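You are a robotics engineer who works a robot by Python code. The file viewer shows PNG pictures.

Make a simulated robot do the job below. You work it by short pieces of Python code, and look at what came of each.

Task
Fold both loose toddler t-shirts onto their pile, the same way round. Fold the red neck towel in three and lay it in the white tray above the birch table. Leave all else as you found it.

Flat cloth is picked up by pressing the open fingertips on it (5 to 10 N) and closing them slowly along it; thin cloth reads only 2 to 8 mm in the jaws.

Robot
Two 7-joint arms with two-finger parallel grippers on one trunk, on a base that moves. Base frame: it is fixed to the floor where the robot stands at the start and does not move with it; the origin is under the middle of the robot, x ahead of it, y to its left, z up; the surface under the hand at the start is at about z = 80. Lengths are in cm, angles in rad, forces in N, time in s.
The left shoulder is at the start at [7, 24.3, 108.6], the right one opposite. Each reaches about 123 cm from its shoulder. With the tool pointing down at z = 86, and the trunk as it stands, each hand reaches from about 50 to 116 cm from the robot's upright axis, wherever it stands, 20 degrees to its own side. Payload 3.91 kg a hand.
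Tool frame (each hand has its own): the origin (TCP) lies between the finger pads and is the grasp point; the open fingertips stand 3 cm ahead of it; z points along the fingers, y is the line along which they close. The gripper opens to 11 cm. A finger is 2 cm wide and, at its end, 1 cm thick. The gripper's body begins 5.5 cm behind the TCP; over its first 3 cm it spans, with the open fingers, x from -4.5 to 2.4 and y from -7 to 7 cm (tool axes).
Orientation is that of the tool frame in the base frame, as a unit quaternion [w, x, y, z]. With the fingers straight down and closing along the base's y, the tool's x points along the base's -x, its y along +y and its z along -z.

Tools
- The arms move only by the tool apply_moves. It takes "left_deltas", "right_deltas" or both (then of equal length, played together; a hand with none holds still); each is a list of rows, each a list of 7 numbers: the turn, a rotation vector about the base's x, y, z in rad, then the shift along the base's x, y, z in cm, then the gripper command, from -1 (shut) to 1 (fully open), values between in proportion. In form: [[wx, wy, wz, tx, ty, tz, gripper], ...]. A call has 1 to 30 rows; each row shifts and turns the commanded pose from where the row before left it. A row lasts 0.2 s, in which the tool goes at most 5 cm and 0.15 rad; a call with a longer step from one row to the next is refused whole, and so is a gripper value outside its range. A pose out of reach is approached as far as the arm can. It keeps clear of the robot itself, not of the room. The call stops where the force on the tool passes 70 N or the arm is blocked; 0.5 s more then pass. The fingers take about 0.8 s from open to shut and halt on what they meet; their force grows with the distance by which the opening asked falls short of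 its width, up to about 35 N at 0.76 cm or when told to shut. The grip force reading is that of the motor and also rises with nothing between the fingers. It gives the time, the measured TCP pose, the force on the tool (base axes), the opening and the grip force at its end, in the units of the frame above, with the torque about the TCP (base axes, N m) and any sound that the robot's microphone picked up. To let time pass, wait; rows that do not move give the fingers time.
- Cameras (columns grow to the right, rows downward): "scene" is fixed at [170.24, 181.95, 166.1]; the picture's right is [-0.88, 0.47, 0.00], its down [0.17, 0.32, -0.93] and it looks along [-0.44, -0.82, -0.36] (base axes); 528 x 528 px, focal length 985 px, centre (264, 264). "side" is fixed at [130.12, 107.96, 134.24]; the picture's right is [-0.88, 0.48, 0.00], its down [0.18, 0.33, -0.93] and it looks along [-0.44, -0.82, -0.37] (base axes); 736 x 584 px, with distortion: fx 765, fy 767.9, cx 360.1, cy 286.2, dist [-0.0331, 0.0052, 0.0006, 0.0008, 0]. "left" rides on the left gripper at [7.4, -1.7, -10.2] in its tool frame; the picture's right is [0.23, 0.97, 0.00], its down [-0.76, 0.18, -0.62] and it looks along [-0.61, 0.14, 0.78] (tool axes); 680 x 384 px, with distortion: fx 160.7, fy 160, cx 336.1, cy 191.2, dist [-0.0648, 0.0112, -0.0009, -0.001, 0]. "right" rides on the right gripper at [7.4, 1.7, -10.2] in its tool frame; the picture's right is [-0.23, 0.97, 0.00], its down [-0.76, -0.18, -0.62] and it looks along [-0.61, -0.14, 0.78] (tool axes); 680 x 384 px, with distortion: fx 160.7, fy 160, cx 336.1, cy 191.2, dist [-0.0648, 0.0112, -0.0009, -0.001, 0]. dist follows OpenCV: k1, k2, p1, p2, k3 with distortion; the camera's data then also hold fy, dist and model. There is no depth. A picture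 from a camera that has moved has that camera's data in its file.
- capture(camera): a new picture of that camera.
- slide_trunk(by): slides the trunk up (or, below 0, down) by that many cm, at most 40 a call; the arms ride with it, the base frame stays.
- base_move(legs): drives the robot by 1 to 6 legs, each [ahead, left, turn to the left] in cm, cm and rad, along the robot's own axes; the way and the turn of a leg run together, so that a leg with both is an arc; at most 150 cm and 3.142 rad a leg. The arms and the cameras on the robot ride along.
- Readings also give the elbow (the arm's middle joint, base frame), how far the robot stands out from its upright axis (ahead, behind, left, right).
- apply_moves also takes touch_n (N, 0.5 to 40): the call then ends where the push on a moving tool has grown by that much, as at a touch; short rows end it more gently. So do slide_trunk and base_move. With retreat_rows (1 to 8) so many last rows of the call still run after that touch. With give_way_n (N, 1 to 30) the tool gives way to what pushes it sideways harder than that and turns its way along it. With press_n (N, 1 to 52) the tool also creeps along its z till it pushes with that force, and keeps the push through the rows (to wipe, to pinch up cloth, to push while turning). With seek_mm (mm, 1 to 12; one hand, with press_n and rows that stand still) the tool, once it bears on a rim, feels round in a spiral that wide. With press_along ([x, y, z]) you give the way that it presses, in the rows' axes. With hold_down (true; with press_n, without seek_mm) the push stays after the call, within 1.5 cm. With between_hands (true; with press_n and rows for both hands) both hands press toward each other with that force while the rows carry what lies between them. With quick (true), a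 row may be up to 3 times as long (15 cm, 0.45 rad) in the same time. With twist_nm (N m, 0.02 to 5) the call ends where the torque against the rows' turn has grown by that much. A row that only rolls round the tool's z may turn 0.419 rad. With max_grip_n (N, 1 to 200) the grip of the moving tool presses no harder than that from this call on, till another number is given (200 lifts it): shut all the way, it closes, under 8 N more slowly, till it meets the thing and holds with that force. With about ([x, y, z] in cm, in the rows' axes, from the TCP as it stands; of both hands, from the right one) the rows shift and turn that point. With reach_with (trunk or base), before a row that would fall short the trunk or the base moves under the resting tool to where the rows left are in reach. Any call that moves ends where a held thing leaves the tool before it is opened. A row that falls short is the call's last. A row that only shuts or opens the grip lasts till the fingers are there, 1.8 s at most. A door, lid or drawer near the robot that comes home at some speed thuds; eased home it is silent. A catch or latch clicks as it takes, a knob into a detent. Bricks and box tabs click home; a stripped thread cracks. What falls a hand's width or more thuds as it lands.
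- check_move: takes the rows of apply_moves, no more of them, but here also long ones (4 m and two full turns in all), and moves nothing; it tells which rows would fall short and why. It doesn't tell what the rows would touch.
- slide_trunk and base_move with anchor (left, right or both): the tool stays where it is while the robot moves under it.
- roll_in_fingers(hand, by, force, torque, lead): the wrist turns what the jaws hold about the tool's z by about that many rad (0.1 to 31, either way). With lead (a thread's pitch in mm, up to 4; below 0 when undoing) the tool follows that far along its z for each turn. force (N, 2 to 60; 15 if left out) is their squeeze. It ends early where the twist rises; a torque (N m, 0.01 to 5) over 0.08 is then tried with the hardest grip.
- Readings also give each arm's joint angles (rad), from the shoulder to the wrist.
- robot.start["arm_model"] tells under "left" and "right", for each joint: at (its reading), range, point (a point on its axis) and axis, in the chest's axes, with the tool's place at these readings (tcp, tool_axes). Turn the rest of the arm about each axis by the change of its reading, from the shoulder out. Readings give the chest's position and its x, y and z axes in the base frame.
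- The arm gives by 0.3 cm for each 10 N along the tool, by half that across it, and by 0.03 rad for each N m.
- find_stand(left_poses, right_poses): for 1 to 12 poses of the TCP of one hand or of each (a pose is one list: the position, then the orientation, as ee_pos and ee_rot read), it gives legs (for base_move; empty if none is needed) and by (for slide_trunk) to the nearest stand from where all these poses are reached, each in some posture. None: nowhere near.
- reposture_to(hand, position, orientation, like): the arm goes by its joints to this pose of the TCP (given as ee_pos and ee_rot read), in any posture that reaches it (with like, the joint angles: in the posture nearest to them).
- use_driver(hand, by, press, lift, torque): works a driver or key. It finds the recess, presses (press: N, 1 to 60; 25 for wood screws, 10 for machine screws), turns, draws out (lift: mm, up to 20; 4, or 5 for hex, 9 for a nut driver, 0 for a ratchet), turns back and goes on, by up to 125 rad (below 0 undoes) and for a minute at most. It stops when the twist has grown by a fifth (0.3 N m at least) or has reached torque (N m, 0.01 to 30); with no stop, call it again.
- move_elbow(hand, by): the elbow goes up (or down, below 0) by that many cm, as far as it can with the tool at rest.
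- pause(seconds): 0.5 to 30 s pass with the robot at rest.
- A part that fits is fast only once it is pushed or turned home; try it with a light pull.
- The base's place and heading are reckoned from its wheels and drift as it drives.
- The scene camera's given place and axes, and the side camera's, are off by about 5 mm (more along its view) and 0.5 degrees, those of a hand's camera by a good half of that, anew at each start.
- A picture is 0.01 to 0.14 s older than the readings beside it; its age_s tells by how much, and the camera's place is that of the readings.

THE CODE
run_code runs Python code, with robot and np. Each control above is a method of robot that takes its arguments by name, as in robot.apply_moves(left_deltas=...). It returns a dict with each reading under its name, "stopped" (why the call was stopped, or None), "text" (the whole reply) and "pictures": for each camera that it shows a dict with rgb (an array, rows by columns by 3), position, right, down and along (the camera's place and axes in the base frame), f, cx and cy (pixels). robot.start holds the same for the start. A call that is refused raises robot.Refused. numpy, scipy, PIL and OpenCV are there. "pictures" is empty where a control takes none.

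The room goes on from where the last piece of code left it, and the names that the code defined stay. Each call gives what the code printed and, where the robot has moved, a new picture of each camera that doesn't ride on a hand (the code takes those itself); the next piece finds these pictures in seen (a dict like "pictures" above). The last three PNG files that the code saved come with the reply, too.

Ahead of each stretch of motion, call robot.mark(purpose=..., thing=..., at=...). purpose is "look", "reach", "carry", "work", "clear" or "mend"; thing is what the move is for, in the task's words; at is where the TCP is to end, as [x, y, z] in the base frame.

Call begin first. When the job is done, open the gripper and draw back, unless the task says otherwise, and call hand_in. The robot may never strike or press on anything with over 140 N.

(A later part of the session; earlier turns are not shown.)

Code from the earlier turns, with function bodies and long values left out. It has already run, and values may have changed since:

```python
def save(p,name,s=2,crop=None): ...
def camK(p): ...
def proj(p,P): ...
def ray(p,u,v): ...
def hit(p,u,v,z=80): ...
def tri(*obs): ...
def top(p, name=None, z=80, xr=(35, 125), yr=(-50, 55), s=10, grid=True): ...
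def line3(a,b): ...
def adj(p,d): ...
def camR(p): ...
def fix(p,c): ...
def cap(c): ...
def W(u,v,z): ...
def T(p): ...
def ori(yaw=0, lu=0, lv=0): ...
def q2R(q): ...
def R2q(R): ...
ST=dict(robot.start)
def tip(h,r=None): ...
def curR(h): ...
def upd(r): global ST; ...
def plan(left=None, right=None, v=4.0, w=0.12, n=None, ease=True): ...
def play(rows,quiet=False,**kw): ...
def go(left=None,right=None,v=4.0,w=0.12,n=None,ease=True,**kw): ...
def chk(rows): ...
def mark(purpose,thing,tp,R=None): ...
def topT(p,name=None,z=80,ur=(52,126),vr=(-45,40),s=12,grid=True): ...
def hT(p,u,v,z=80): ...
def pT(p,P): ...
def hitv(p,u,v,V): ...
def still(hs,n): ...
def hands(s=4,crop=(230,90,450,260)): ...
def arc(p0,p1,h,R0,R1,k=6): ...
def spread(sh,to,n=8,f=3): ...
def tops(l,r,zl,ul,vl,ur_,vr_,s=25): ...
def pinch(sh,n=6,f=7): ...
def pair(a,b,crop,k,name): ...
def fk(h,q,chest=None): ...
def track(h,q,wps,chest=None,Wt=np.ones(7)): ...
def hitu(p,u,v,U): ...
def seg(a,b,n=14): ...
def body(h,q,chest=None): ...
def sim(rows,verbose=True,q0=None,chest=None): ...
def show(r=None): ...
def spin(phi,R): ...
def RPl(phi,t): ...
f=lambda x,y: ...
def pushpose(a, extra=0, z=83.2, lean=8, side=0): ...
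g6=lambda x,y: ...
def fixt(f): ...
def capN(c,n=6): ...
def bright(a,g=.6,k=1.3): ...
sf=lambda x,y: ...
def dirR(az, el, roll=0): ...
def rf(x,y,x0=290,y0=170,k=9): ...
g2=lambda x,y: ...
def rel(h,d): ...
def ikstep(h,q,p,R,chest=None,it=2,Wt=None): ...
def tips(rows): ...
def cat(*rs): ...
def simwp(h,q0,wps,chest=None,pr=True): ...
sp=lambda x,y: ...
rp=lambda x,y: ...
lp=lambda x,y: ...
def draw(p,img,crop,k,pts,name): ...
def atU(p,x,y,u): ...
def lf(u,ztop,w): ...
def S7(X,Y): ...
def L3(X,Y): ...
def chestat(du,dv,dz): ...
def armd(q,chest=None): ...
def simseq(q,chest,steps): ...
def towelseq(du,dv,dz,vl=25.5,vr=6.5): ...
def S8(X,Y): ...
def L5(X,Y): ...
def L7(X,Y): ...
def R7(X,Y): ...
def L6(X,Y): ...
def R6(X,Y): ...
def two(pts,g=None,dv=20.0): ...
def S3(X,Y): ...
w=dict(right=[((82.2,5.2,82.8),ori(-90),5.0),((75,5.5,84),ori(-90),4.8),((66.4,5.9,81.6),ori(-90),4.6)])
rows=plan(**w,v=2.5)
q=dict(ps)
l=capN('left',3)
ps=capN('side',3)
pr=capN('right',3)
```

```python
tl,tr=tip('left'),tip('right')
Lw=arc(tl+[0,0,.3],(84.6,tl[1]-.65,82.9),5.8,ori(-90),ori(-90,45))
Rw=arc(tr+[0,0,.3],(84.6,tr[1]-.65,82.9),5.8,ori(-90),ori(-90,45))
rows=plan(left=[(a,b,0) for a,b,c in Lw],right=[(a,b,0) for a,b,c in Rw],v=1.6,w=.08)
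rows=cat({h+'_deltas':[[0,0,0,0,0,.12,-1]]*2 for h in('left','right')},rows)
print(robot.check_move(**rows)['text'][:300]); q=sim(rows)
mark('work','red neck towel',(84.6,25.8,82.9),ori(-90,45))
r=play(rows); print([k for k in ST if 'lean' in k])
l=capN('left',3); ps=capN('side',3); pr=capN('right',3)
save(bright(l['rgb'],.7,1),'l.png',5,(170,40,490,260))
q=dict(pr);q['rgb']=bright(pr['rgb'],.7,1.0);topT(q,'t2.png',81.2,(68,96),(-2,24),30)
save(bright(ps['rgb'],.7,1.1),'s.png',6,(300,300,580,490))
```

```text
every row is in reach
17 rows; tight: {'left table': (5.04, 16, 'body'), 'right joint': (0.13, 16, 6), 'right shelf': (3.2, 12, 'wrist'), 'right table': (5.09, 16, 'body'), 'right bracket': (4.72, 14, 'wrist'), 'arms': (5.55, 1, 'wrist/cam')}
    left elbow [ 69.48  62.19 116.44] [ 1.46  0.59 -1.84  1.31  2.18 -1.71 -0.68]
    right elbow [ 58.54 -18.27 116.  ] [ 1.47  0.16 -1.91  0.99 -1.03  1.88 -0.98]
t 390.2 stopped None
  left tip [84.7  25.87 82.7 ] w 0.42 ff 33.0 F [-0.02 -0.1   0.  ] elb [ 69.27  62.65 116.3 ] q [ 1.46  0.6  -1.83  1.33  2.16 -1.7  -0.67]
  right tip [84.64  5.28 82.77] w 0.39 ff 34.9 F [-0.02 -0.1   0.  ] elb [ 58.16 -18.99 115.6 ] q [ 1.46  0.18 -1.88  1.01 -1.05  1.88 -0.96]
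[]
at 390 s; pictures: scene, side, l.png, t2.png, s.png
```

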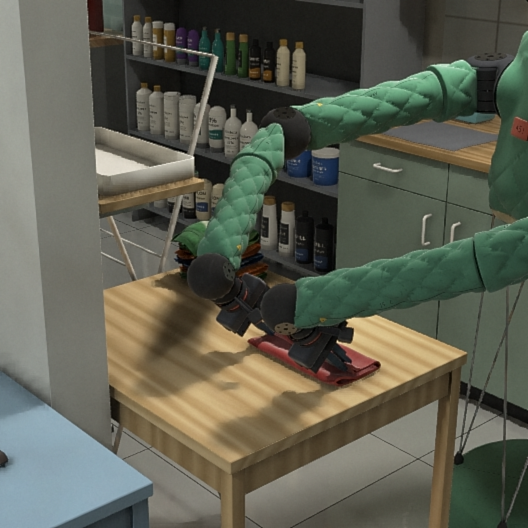

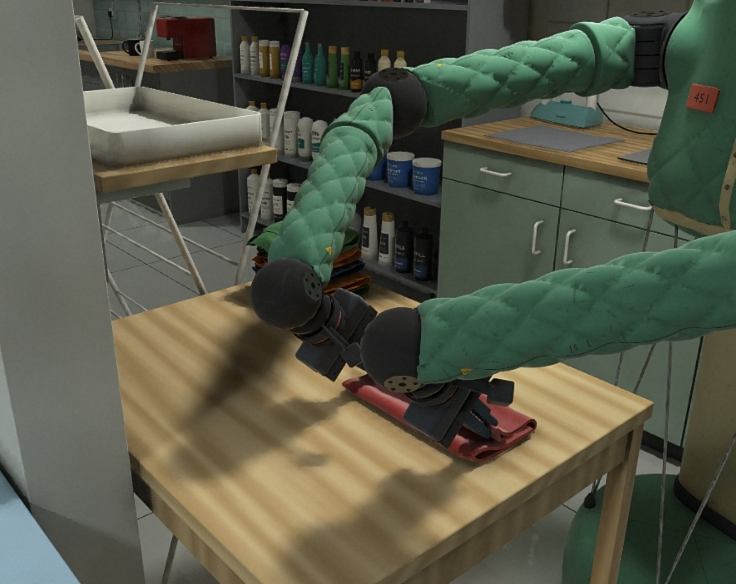

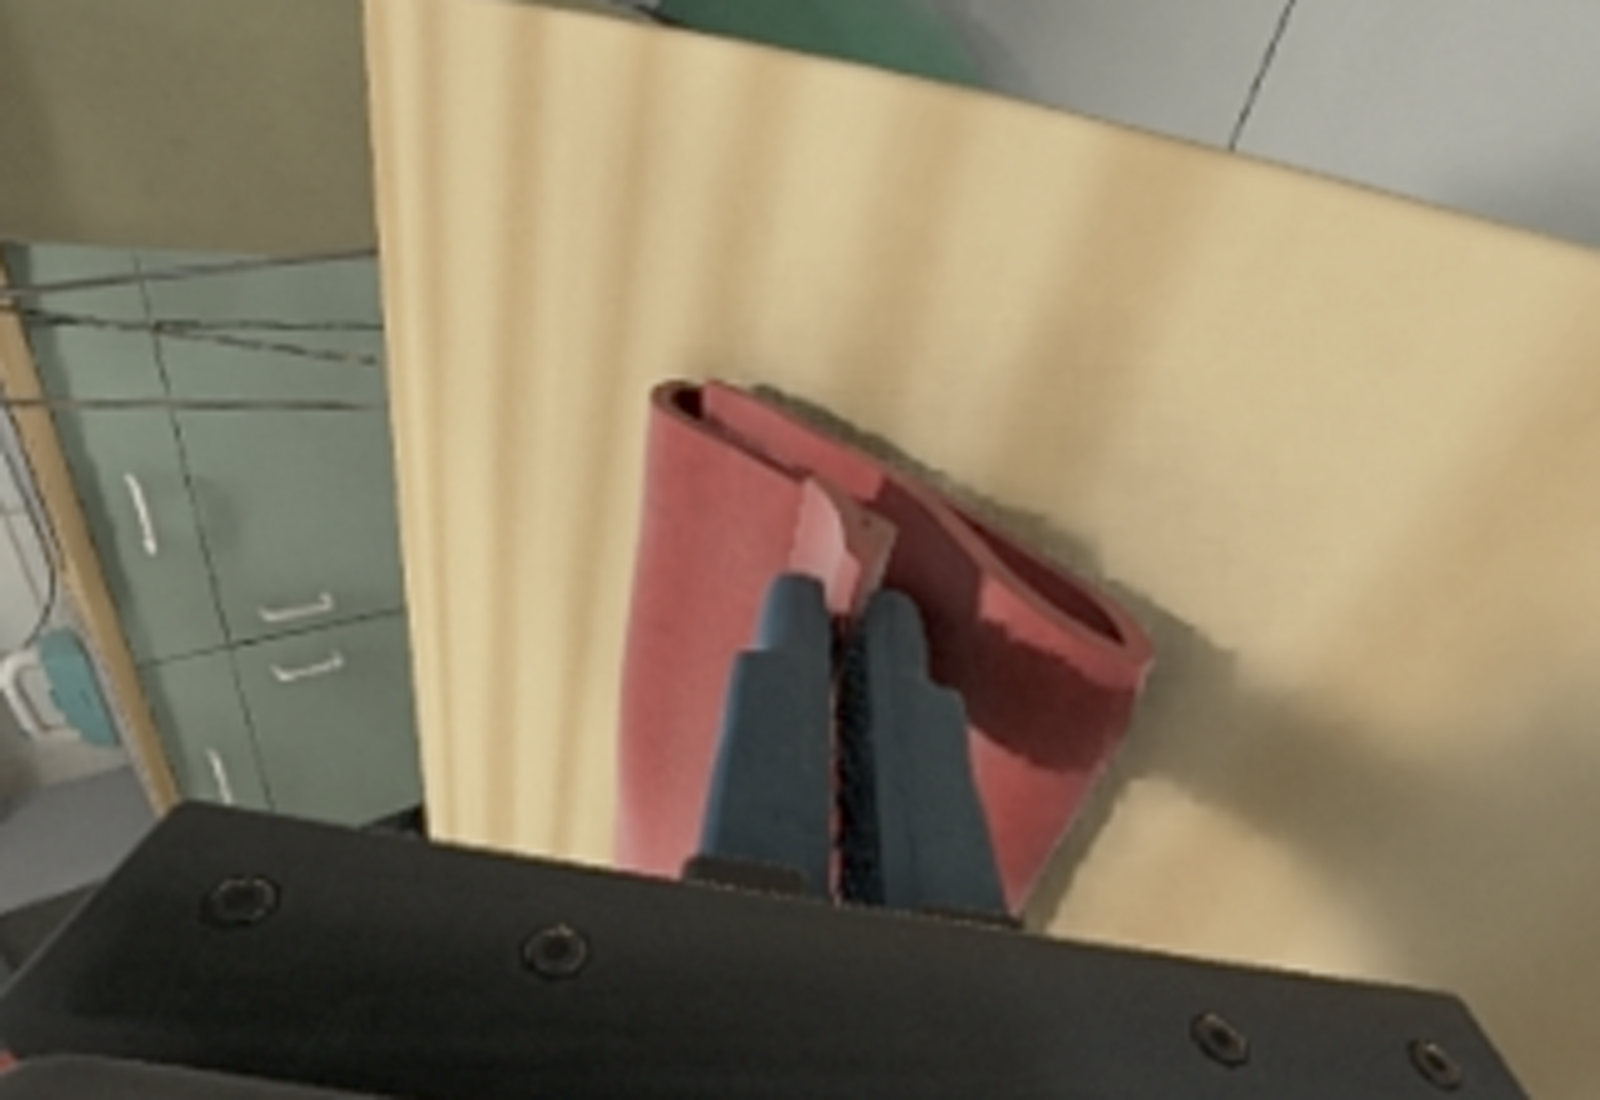

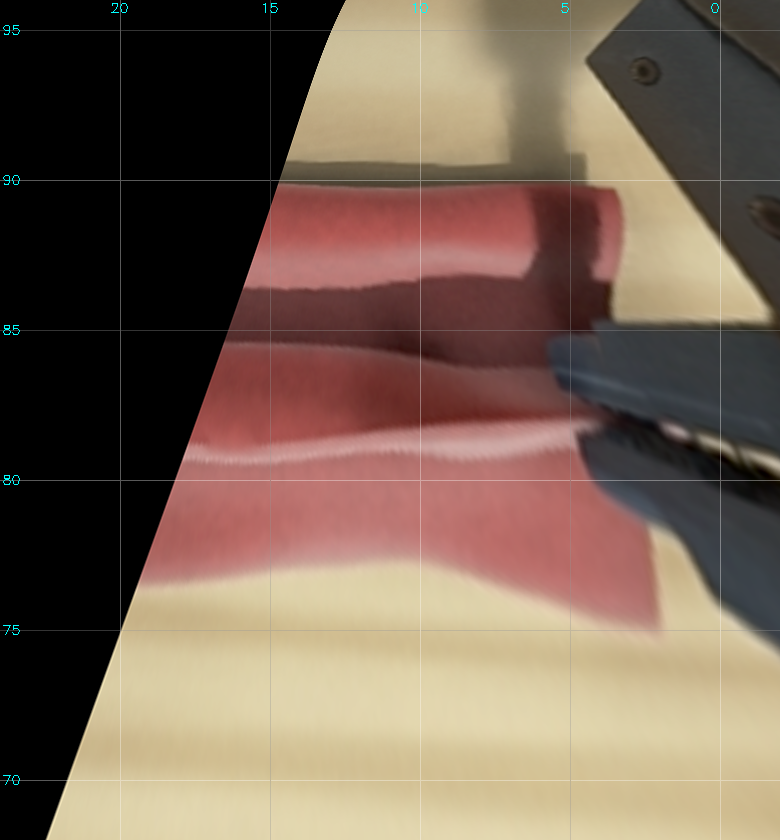

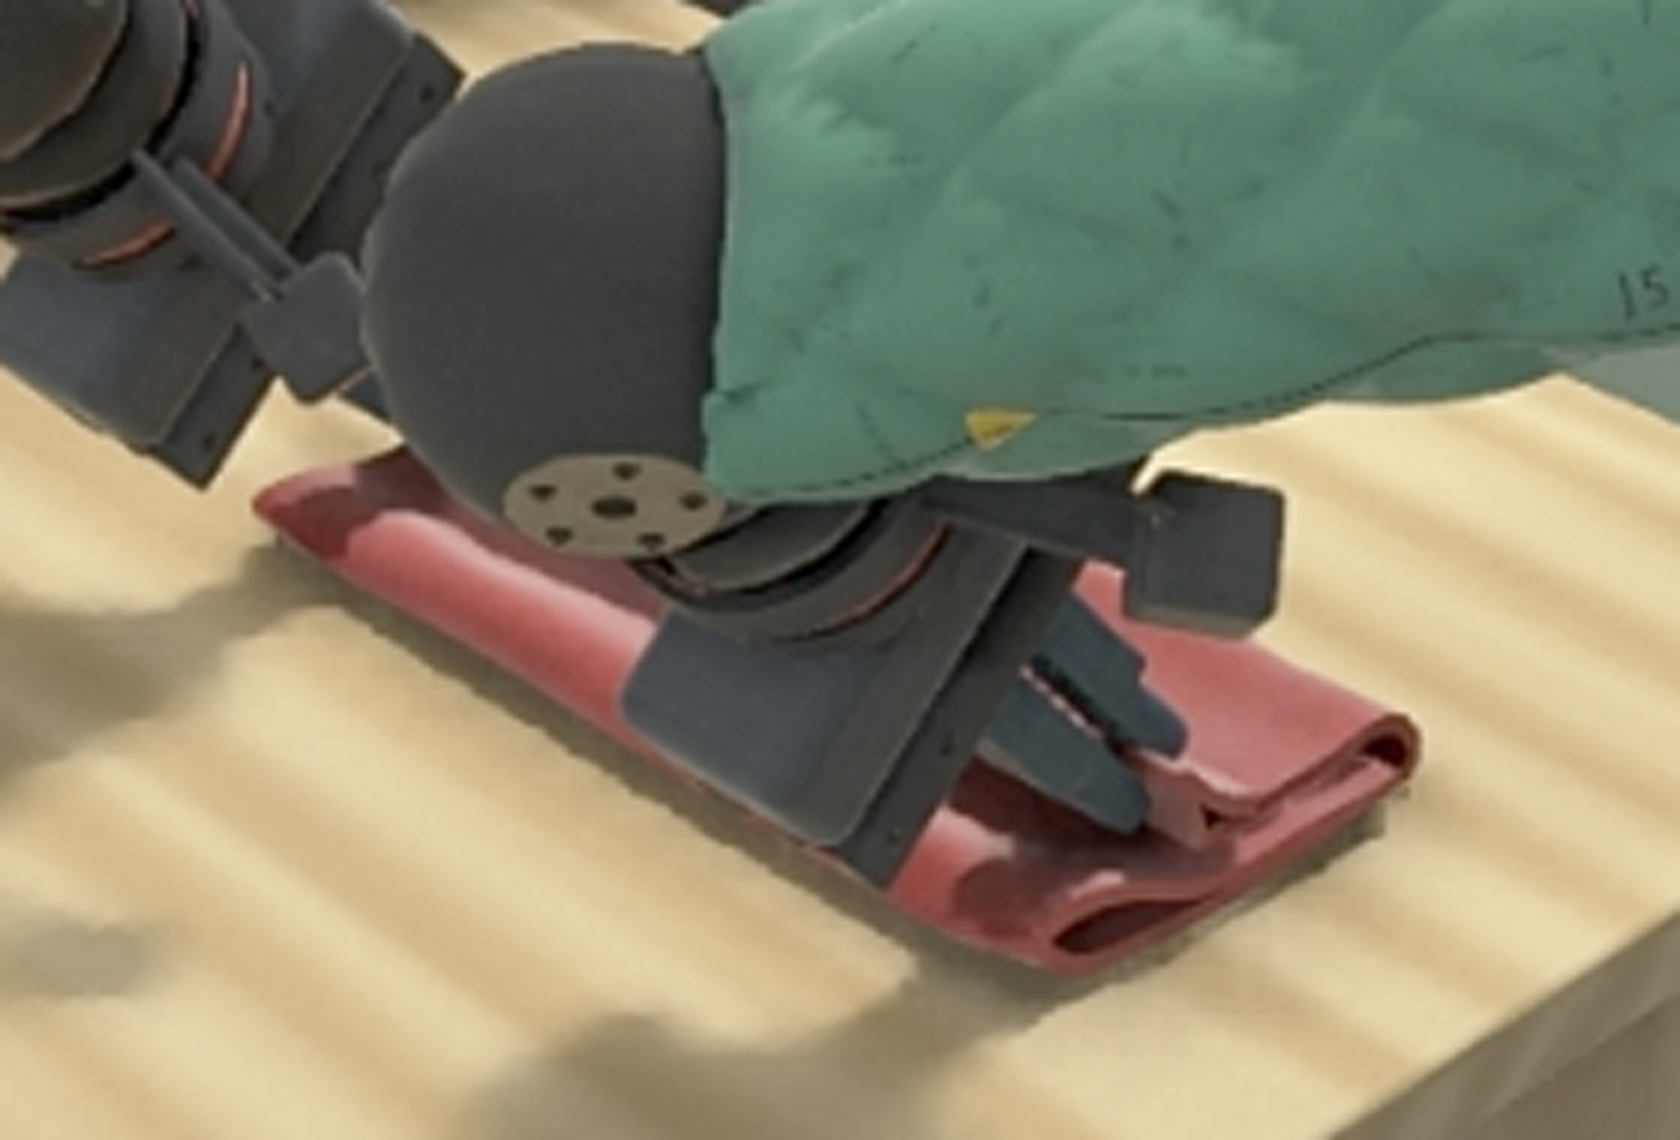

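```python
def L5(X,Y): return (l,170+X/5,40+Y/5)
def S6(X,Y): return (ps,300+X/6,300+Y/6)
for nm,a,b in [('near apex',L5(662,385),S6(1420,752)),('far apex',L5(1150,655),S6(1045,945)),('corner',L5(808,472),S6(1255,805)),('ridge',L5(893,528),S6(1180,780))]:
    X,e=tri(a,b);print(nm,T(X),np.round(e,2))
print(hT(*S6(1420,752),81.2),hT(*S6(1045,945),81.0))
```

```text
near apex [75.58 27.08 79.67] [0.21 0.21]
far apex [89.41 27.89 81.06] [0.09 0.09]
corner [81.97 27.49 81.03] [0.13 0.13]
ridge [86.22 28.68 83.93] [0.1 0.1]
[78.02 28.6  81.2 ] [89.32 27.93 81.  ]
at 390 s; pictures: none, as the robot has not moved
```

```python
tl,tr=tip('left'),tip('right')
go(left=[((84.0,tl[1]+.3,82.6),ori(-90,45),0)],right=[((84.0,tr[1]+.3,82.6),ori(-90,45),0)],v=.8,quiet=True)
mark('clear','red neck towel',(90,26.2,86),ori(-90,30))
play({h+'_deltas':[[0,0,0,0,0,.25,1.6/5.5-1],[0,0,0,0,0,.25,2.6/5.5-1]] for h in('left','right')},quiet=True)
tl,tr=tip('left'),tip('right')
w=dict(left=[((87,tl[1],84.2),ori(-90,40),2.6),((91,tl[1],85.3),ori(-90,22),2.6)],right=[((87,tr[1],84.2),ori(-90,40),2.6),((91,tr[1],85.3),ori(-90,22),2.6)])
rows=plan(**w,v=1.5,w=.08)
print(robot.check_move(**rows)['text'][:300]); q=sim(rows)
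```

```text
every row is in reach
8 rows; tight: {'left table': (5.64, 0, 'body'), 'right joint': (0.15, 0, 6), 'right shelf': (0.41, 7, 'fore'), 'right table': (5.67, 0, 'body'), 'right bracket': (1.64, 6, 'wrist'), 'arms': (5.65, 0, 'wrist/cam')}
    left elbow [ 69.57  64.52 120.74] [ 1.56  0.64 -1.85  1.42  1.92 -1.49 -0.63]
    right elbow [ 58.48 -20.92 120.71] [ 1.56  0.21 -1.89  1.12 -1.21  1.58 -0.94]
at 392 s; pictures: scene, side
```

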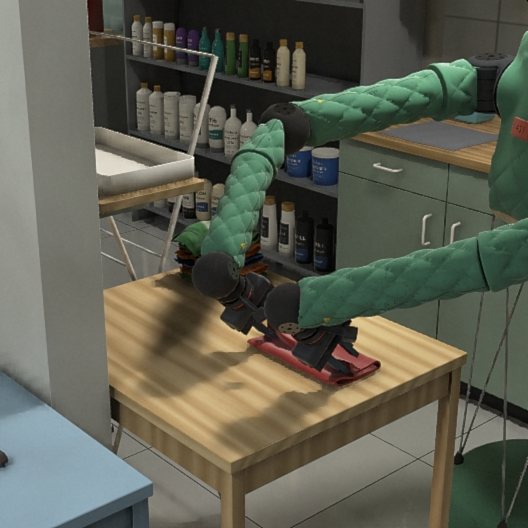

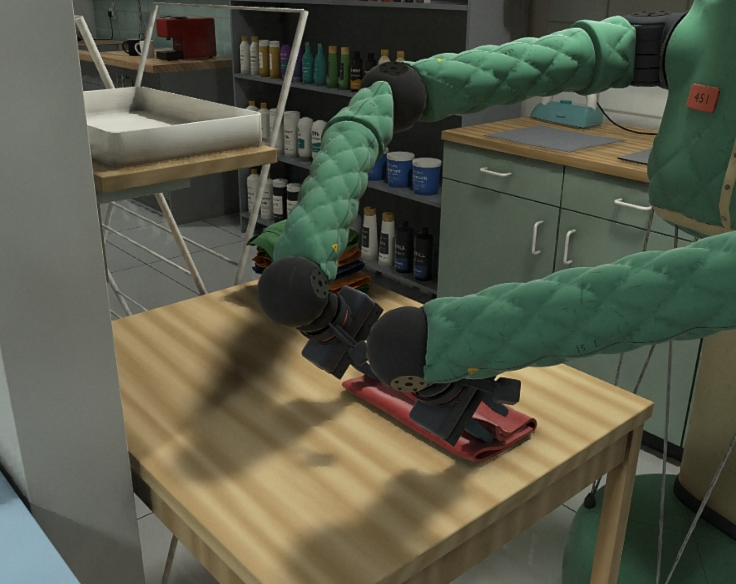

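```python
l=capN('left',3); ps=capN('side',3); pr=capN('right',3)
hands(4,(240,90,440,230))
save(bright(ps['rgb'],.7,1.1),'s.png',10,(430,380,560,480))
w=dict(left=[((86.6,tl[1],83.7),ori(-90,40,3),2.6),((88.5,tl[1],84),ori(-90,25,8),2.6),((90,tl[1],84.3),ori(-90,5,6),2.6)],right=[((86.6,tr[1],83.7),ori(-90,40,3),2.6),((88.5,tr[1],84),ori(-90,25,8),2.6),((90,tr[1],84.3),ori(-90,5,6),2.6)])
rows=plan(**w,v=1.5,w=.09)
print(tl,tr);print(robot.check_move(**rows)['text'][:300]); q=sim(rows)
```

```text
[83.98 26.22 83.07] [83.94  5.56 83.06]
every row is in reach
10 rows; tight: {'left table': (5.64, 0, 'body'), 'right joint': (0.15, 0, 6), 'right shelf': (3.05, 3, 'fore'), 'right table': (5.66, 0, 'body'), 'right bracket': (4.76, 2, 'wrist'), 'arms': (5.72, 0, 'wrist/cam')}
    left elbow [ 67.24  70.01 121.48] [ 1.57  0.75 -1.87  1.65  1.67 -1.22 -0.49]
    right elbow [ 57.   -24.42 124.  ] [ 1.63  0.28 -1.96  1.37 -1.45  1.34 -0.73]
at 392 s; pictures: scene, side, h.png, s.png
```

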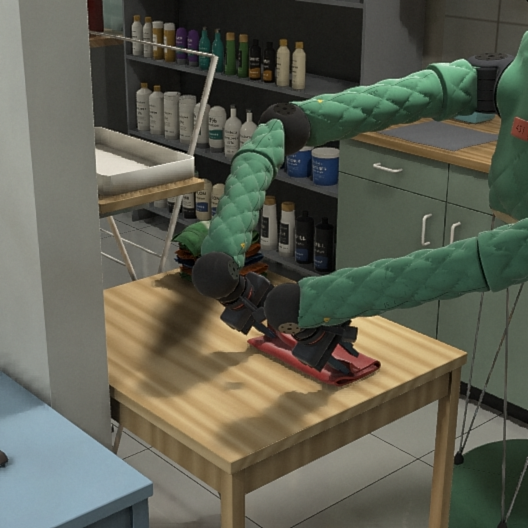

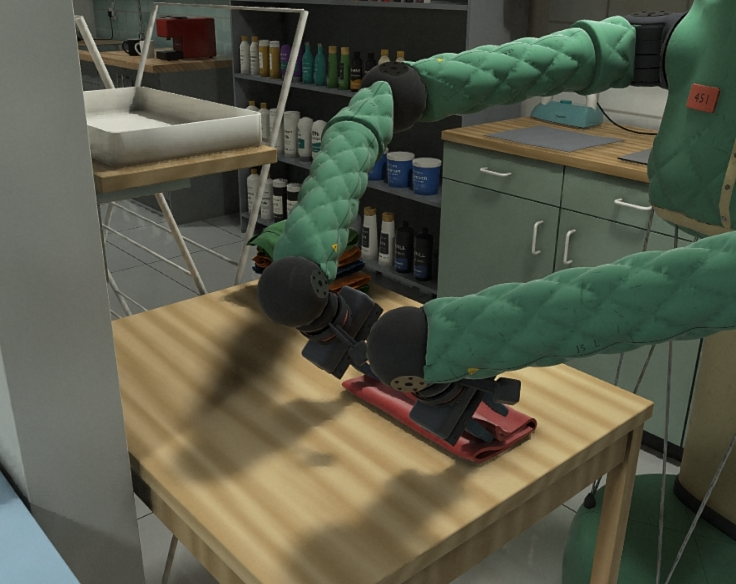

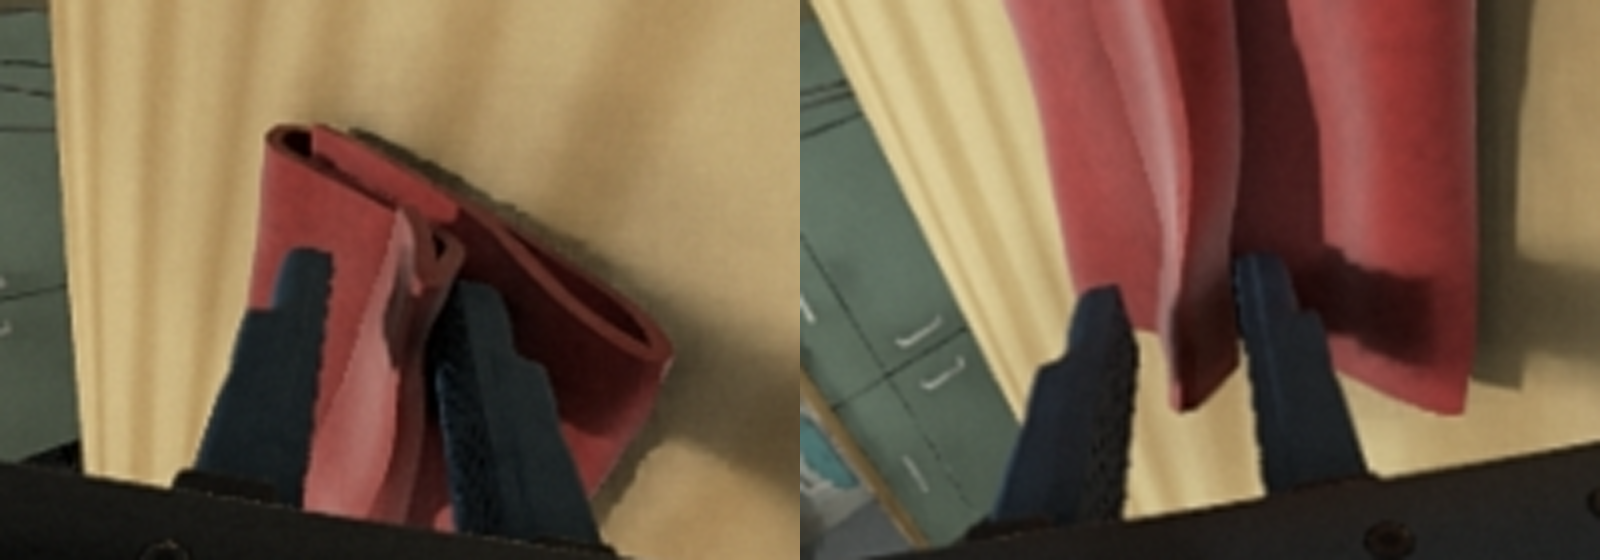

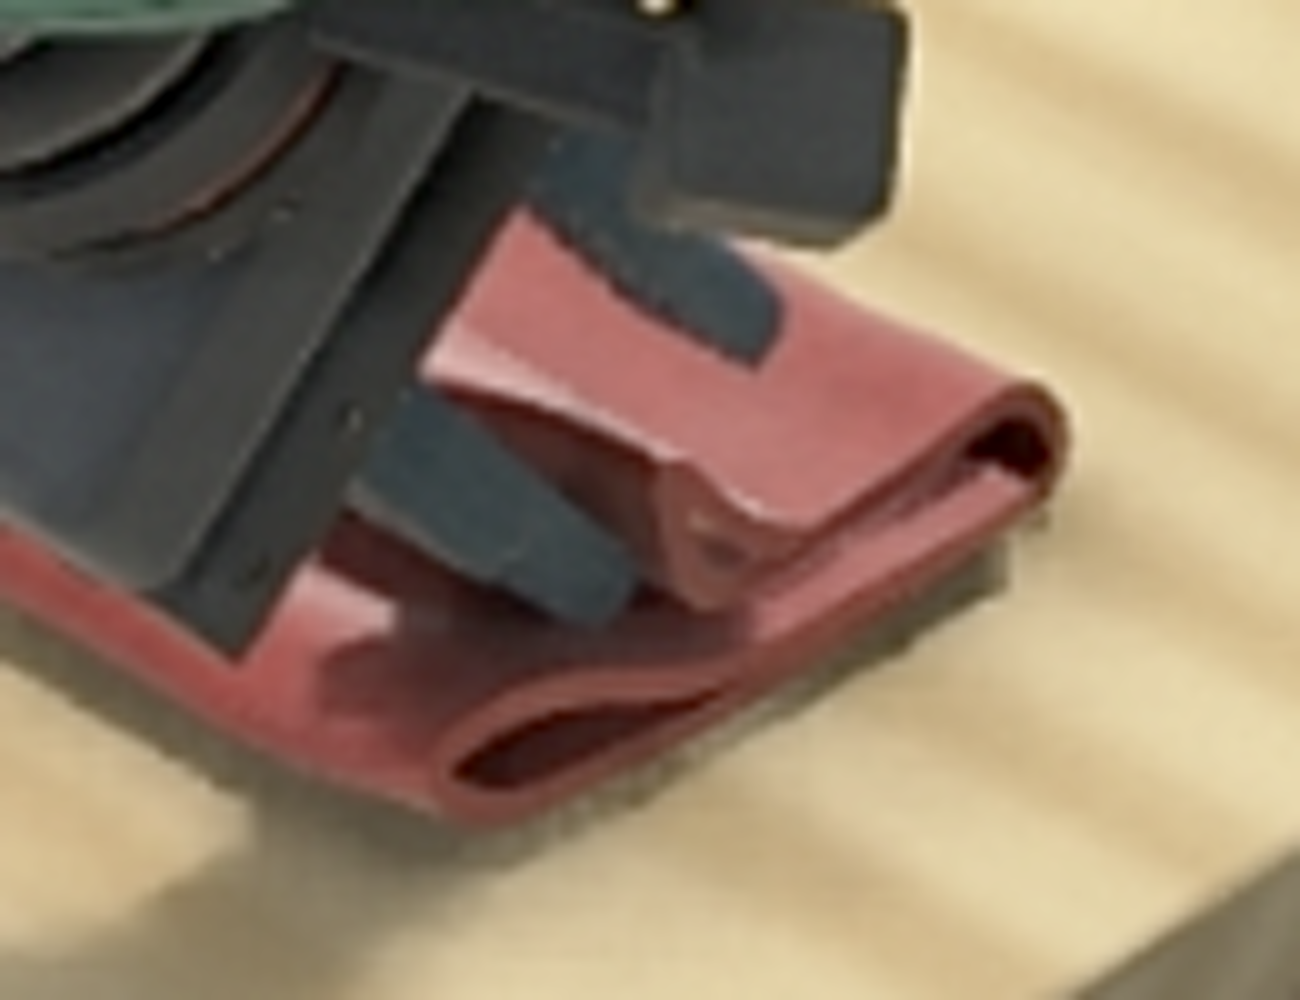

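```python
mark('work','red neck towel',(93,26.2,82.6),ori(-90))
w=dict(left=[((84.3,26.1,83.6),ori(-90,28,3),4.0),((84.2,25.8,83.2),ori(-90,4,0),6.4)],right=[((84.3,5.7,83.6),ori(-90,28,3),4.0),((84.2,6.0,83.2),ori(-90,4,0),6.4)])
rows=plan(**w,v=1.5,w=.1)
print(robot.check_move(**rows)['text'][:300]); q=sim(rows)
play(rows)
l=capN('left',3); ps=capN('side',3); pr=capN('right',3)
hands(4,(230,80,450,240))
save(bright(ps['rgb'],.7,1.1),'s.png',8,(335,330,560,480))
```

```text
every row is in reach
9 rows; tight: {'left table': (5.8, 0, 'body'), 'right joint': (0.18, 0, 6), 'right shelf': (4.62, 2, 'fore'), 'right table': (5.83, 0, 'body'), 'right bracket': (5.83, 1, 'wrist'), 'arms': (4.86, 8, 'wrist/cam')}
    left elbow [ 67.41  69.71 122.36] [ 1.6   0.74 -1.92  1.78  1.58 -1.26 -0.32]
    right elbow [ 54.27 -29.53 123.14] [ 1.61  0.39 -1.94  1.56 -1.48  1.25 -0.65]
t 394.5 stopped None
  left tip [84.2  25.77 83.28] w 6.51 ff 0.1 F [ 0.1  -0.02  0.  ] elb [ 66.8   69.96 122.1 ] q [ 1.59  0.74 -1.91  1.78  1.57 -1.26 -0.32]
  right tip [84.18  5.96 83.24] w 6.48 ff 0.0 F [0.16 0.27 0.3 ] elb [ 53.78 -29.49 123.3 ] q [ 1.61  0.39 -1.94  1.56 -1.47  1.25 -0.66]
at 395 s; pictures: scene, side, h.png, s.png
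```

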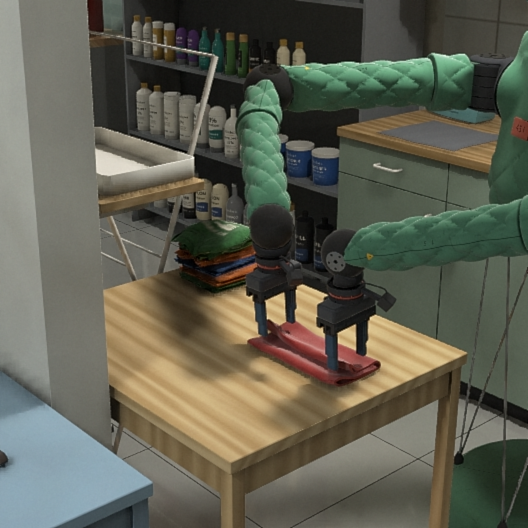

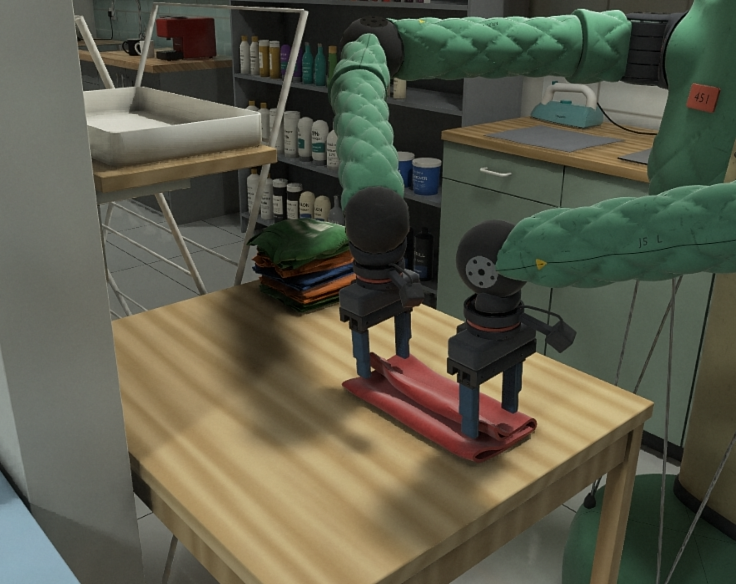

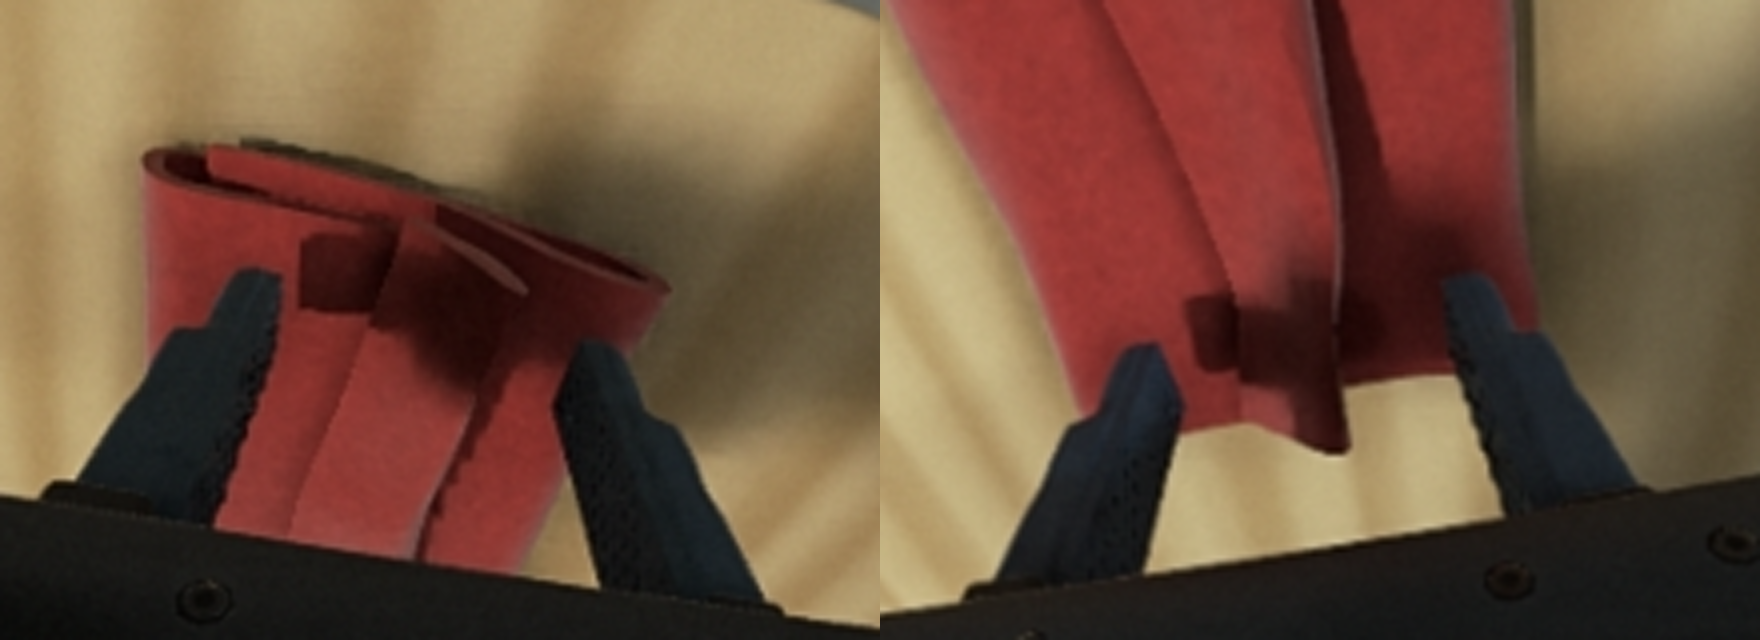

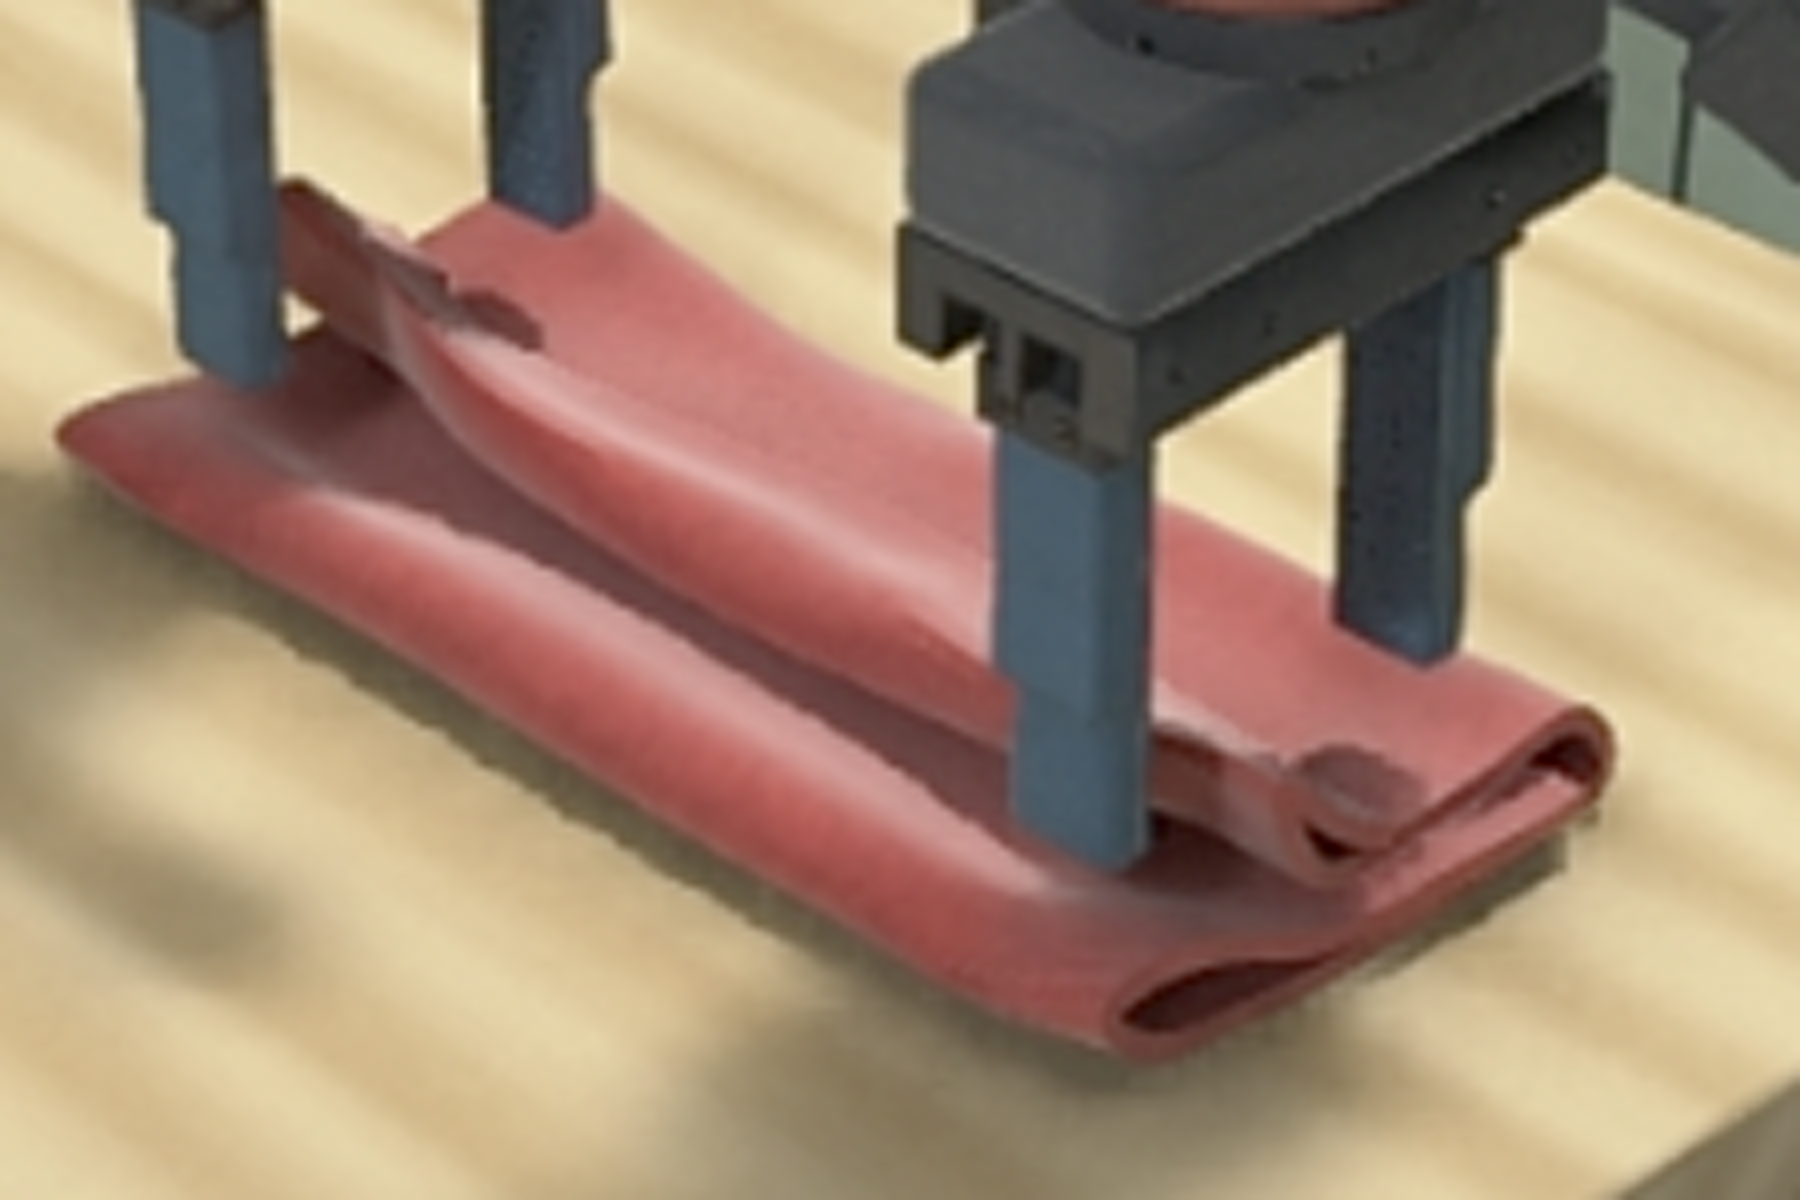

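```python
Rs=ori(-90,-15)
def rp(u,z,v): return ((u+3.1,v,z+.83),Rs,6.4)
path=[(80.8,81.5),(83,81.4),(85,81.6),(87.2,82.05),(90.6,82.2)]
w=dict(left=[rp(u,z,25.3) for u,z in path],right=[rp(u,z,6.3) for u,z in path])
rows=plan(**w,v=1.0,w=.1)
print(robot.check_move(**rows)['text'][:300]); q=sim(rows)
play(rows)
l=capN('left',3); ps=capN('side',3); pr=capN('right',3)
hands(3,(140,40,440,240))
save(bright(ps['rgb'],.7,1.1),'s.png',7,(305,320,560,480))
```

```text
every row is in reach
15 rows; tight: {'right rack': (6.78, 3, 'upper'), 'arms': (4.13, 14, 'wrist/cam')}
    left elbow [ 68.02  68.11 122.66] [ 1.61  0.71 -1.95  1.71  1.26 -1.13 -0.23]
    right elbow [ 55.29 -27.62 123.22] [ 1.61  0.35 -1.97  1.49 -1.74  1.03 -0.57]
t 397.9 stopped None
  left tip [93.77 25.28 82.95] w 6.51 ff 0.0 F [-0.25  0.26 -0.2 ] elb [ 67.62  68.13 122.8 ] q [ 1.6   0.7  -1.95  1.71  1.26 -1.14 -0.23]
  right tip [93.75  6.28 83.04] w 6.48 ff 0.0 F [-0.12 -0.08  0.2 ] elb [ 54.78 -27.77 123.1 ] q [ 1.61  0.35 -1.96  1.49 -1.76  1.04 -0.56]
at 398 s; pictures: scene, side, h.png, s.png
```

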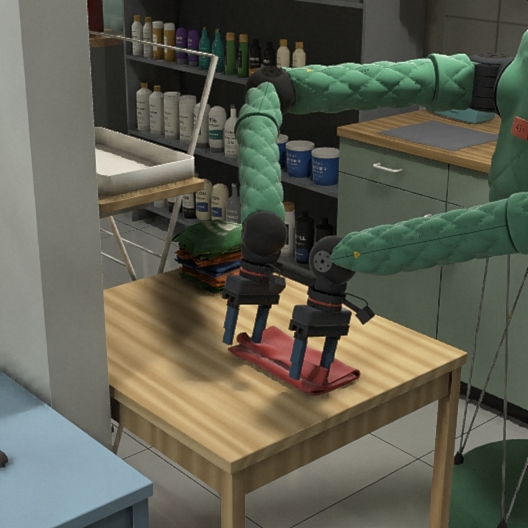

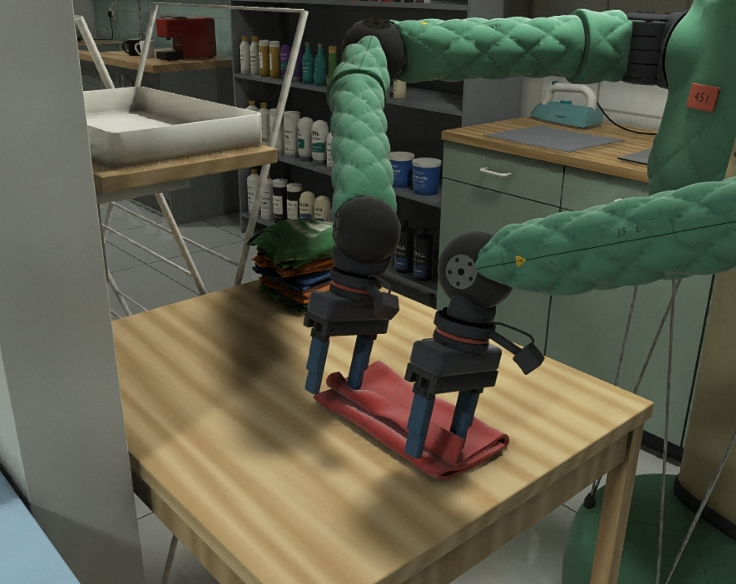

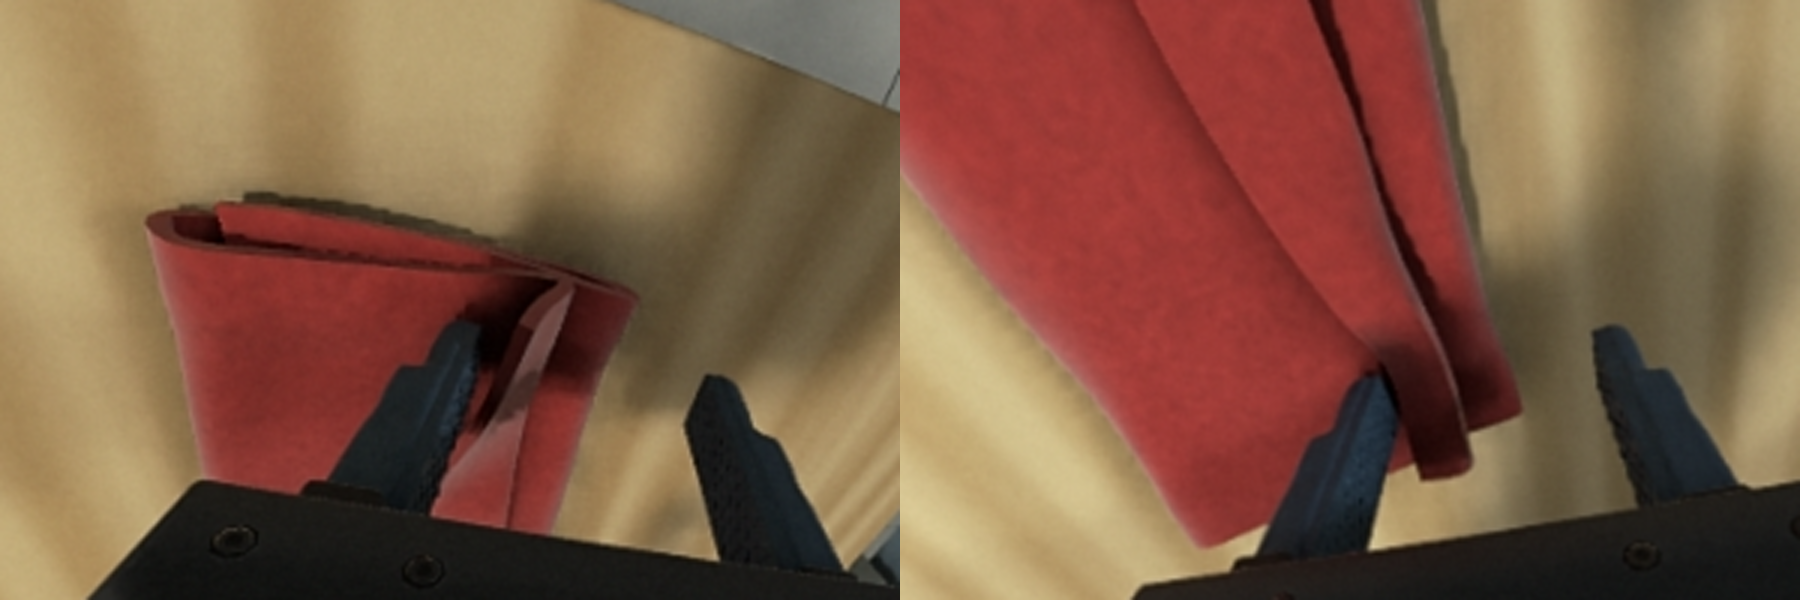

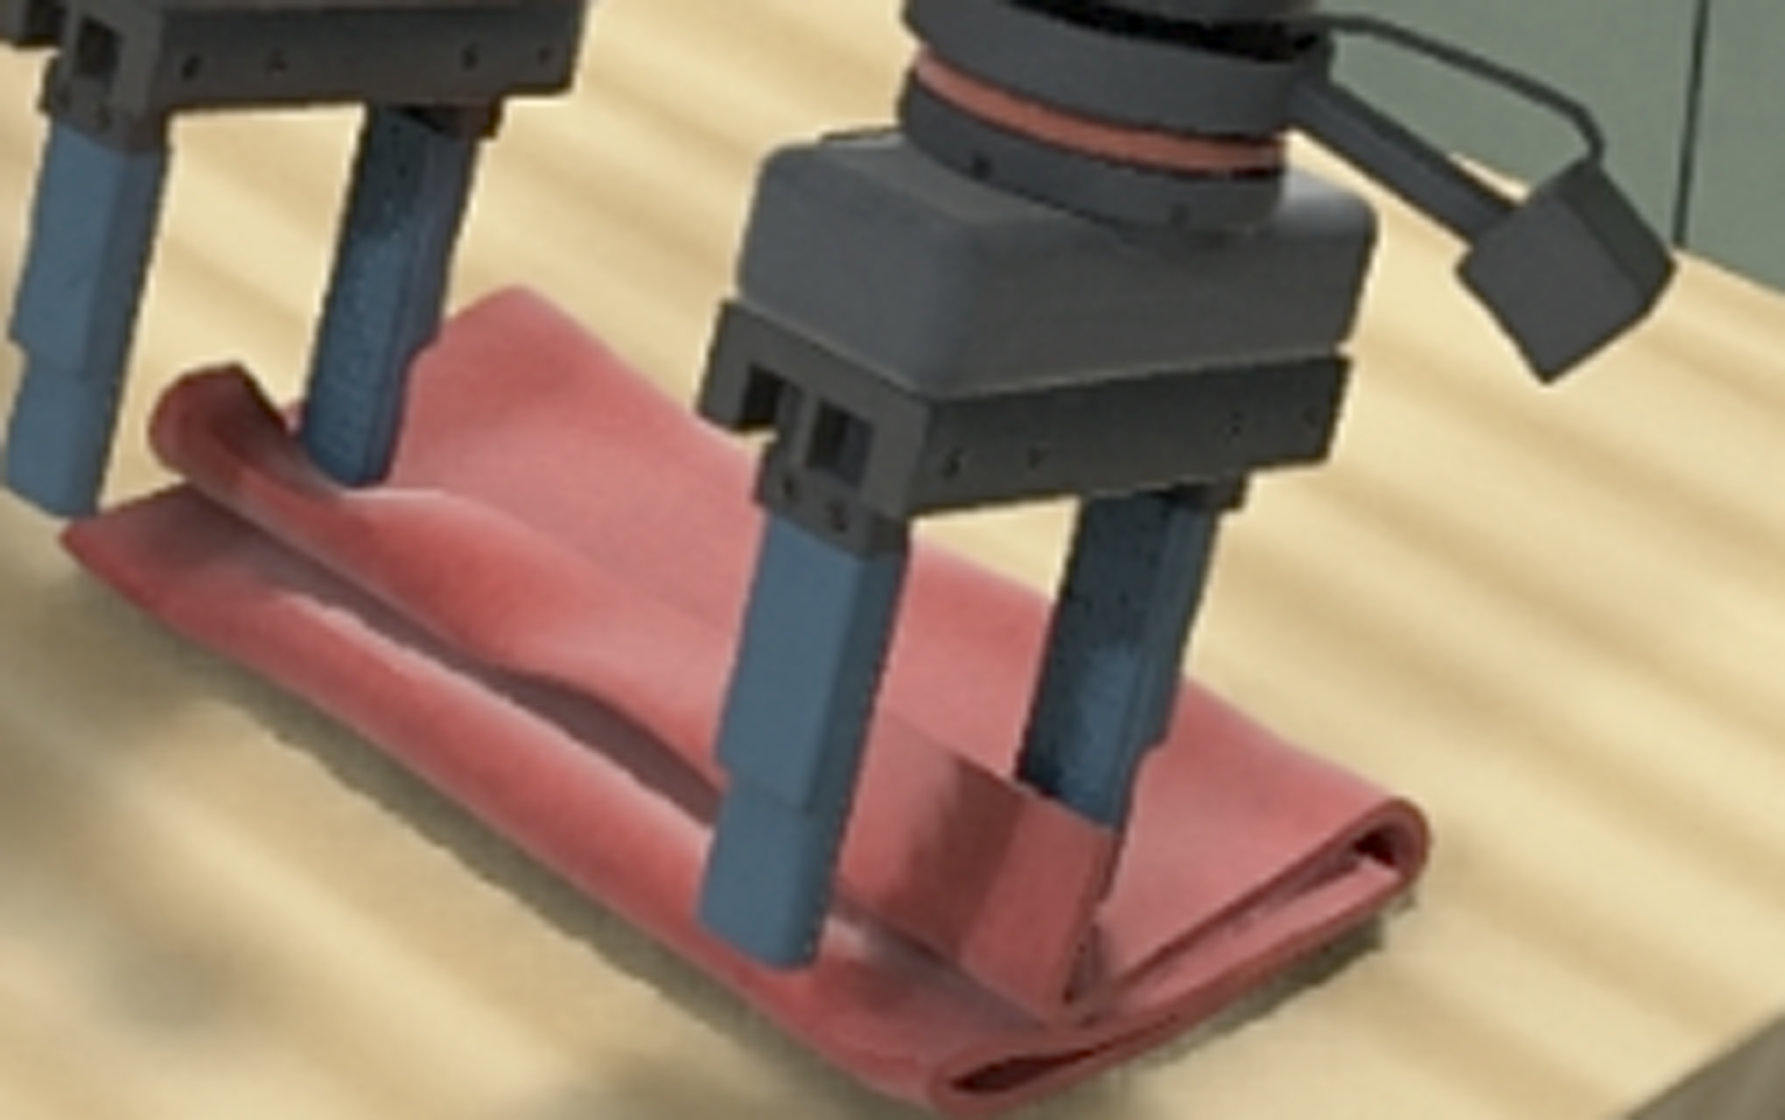

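```python
mark('mend','red neck towel',(88.3,24.3,81.2),ori(-90,-6))
R6_=ori(-90,-6)
def hp(v0,v1): return [((92.8,v0,84.6),Rs,6.0),((90.5,(v0+v1)/2,85.4),ori(-90,-10),2.5),((88.3,v1,84.4),R6_,0),((88.2,v1,82.8),R6_,0)]
rows=plan(left=hp(25.3,24.3),right=hp(6.3,7.0),v=1.5,w=.1)
print(robot.check_move(**rows)['text'][:300]); q=sim(rows)
play(rows)
l=capN('left',3); ps=capN('side',3); pr=capN('right',3)
q=dict(l);q['rgb']=bright(l['rgb'],.7,1.0);topT(q,'t.png',81.8,(78,100),(12,32),40)
q=dict(pr);q['rgb']=bright(pr['rgb'],.7,1.0);topT(q,'t2.png',81.8,(78,100),(-1,21),40)
save(bright(ps['rgb'],.7,1.1),'s.png',8,(300,335,525,490))
```

```text
every row is in reach
7 rows; tight: {'arms': (2.6, 5, 'wrist/cam')}
    left elbow [ 68.    68.26 122.45] [ 1.6   0.71 -1.93  1.76  1.4  -1.2  -0.25]
    right elbow [ 54.73 -28.7  123.24] [ 1.61  0.37 -1.95  1.55 -1.63  1.14 -0.59]
t 399.8 stopped None
  left tip [88.13 24.3  82.76] w 0.0 ff 27.3 F [-0.1   0.02 -0.2 ] elb [ 67.54  68.25 122.7 ] q [ 1.59  0.71 -1.93  1.76  1.4  -1.2  -0.26]
  right tip [88.19  7.01 82.8 ] w 0.0 ff 27.3 F [-0.39  0.09  0.2 ] elb [ 54.33 -28.38 123.7 ] q [ 1.61  0.37 -1.96  1.55 -1.63  1.13 -0.58]
at 400 s; pictures: scene, side, t.png, t2.png, s.png
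```

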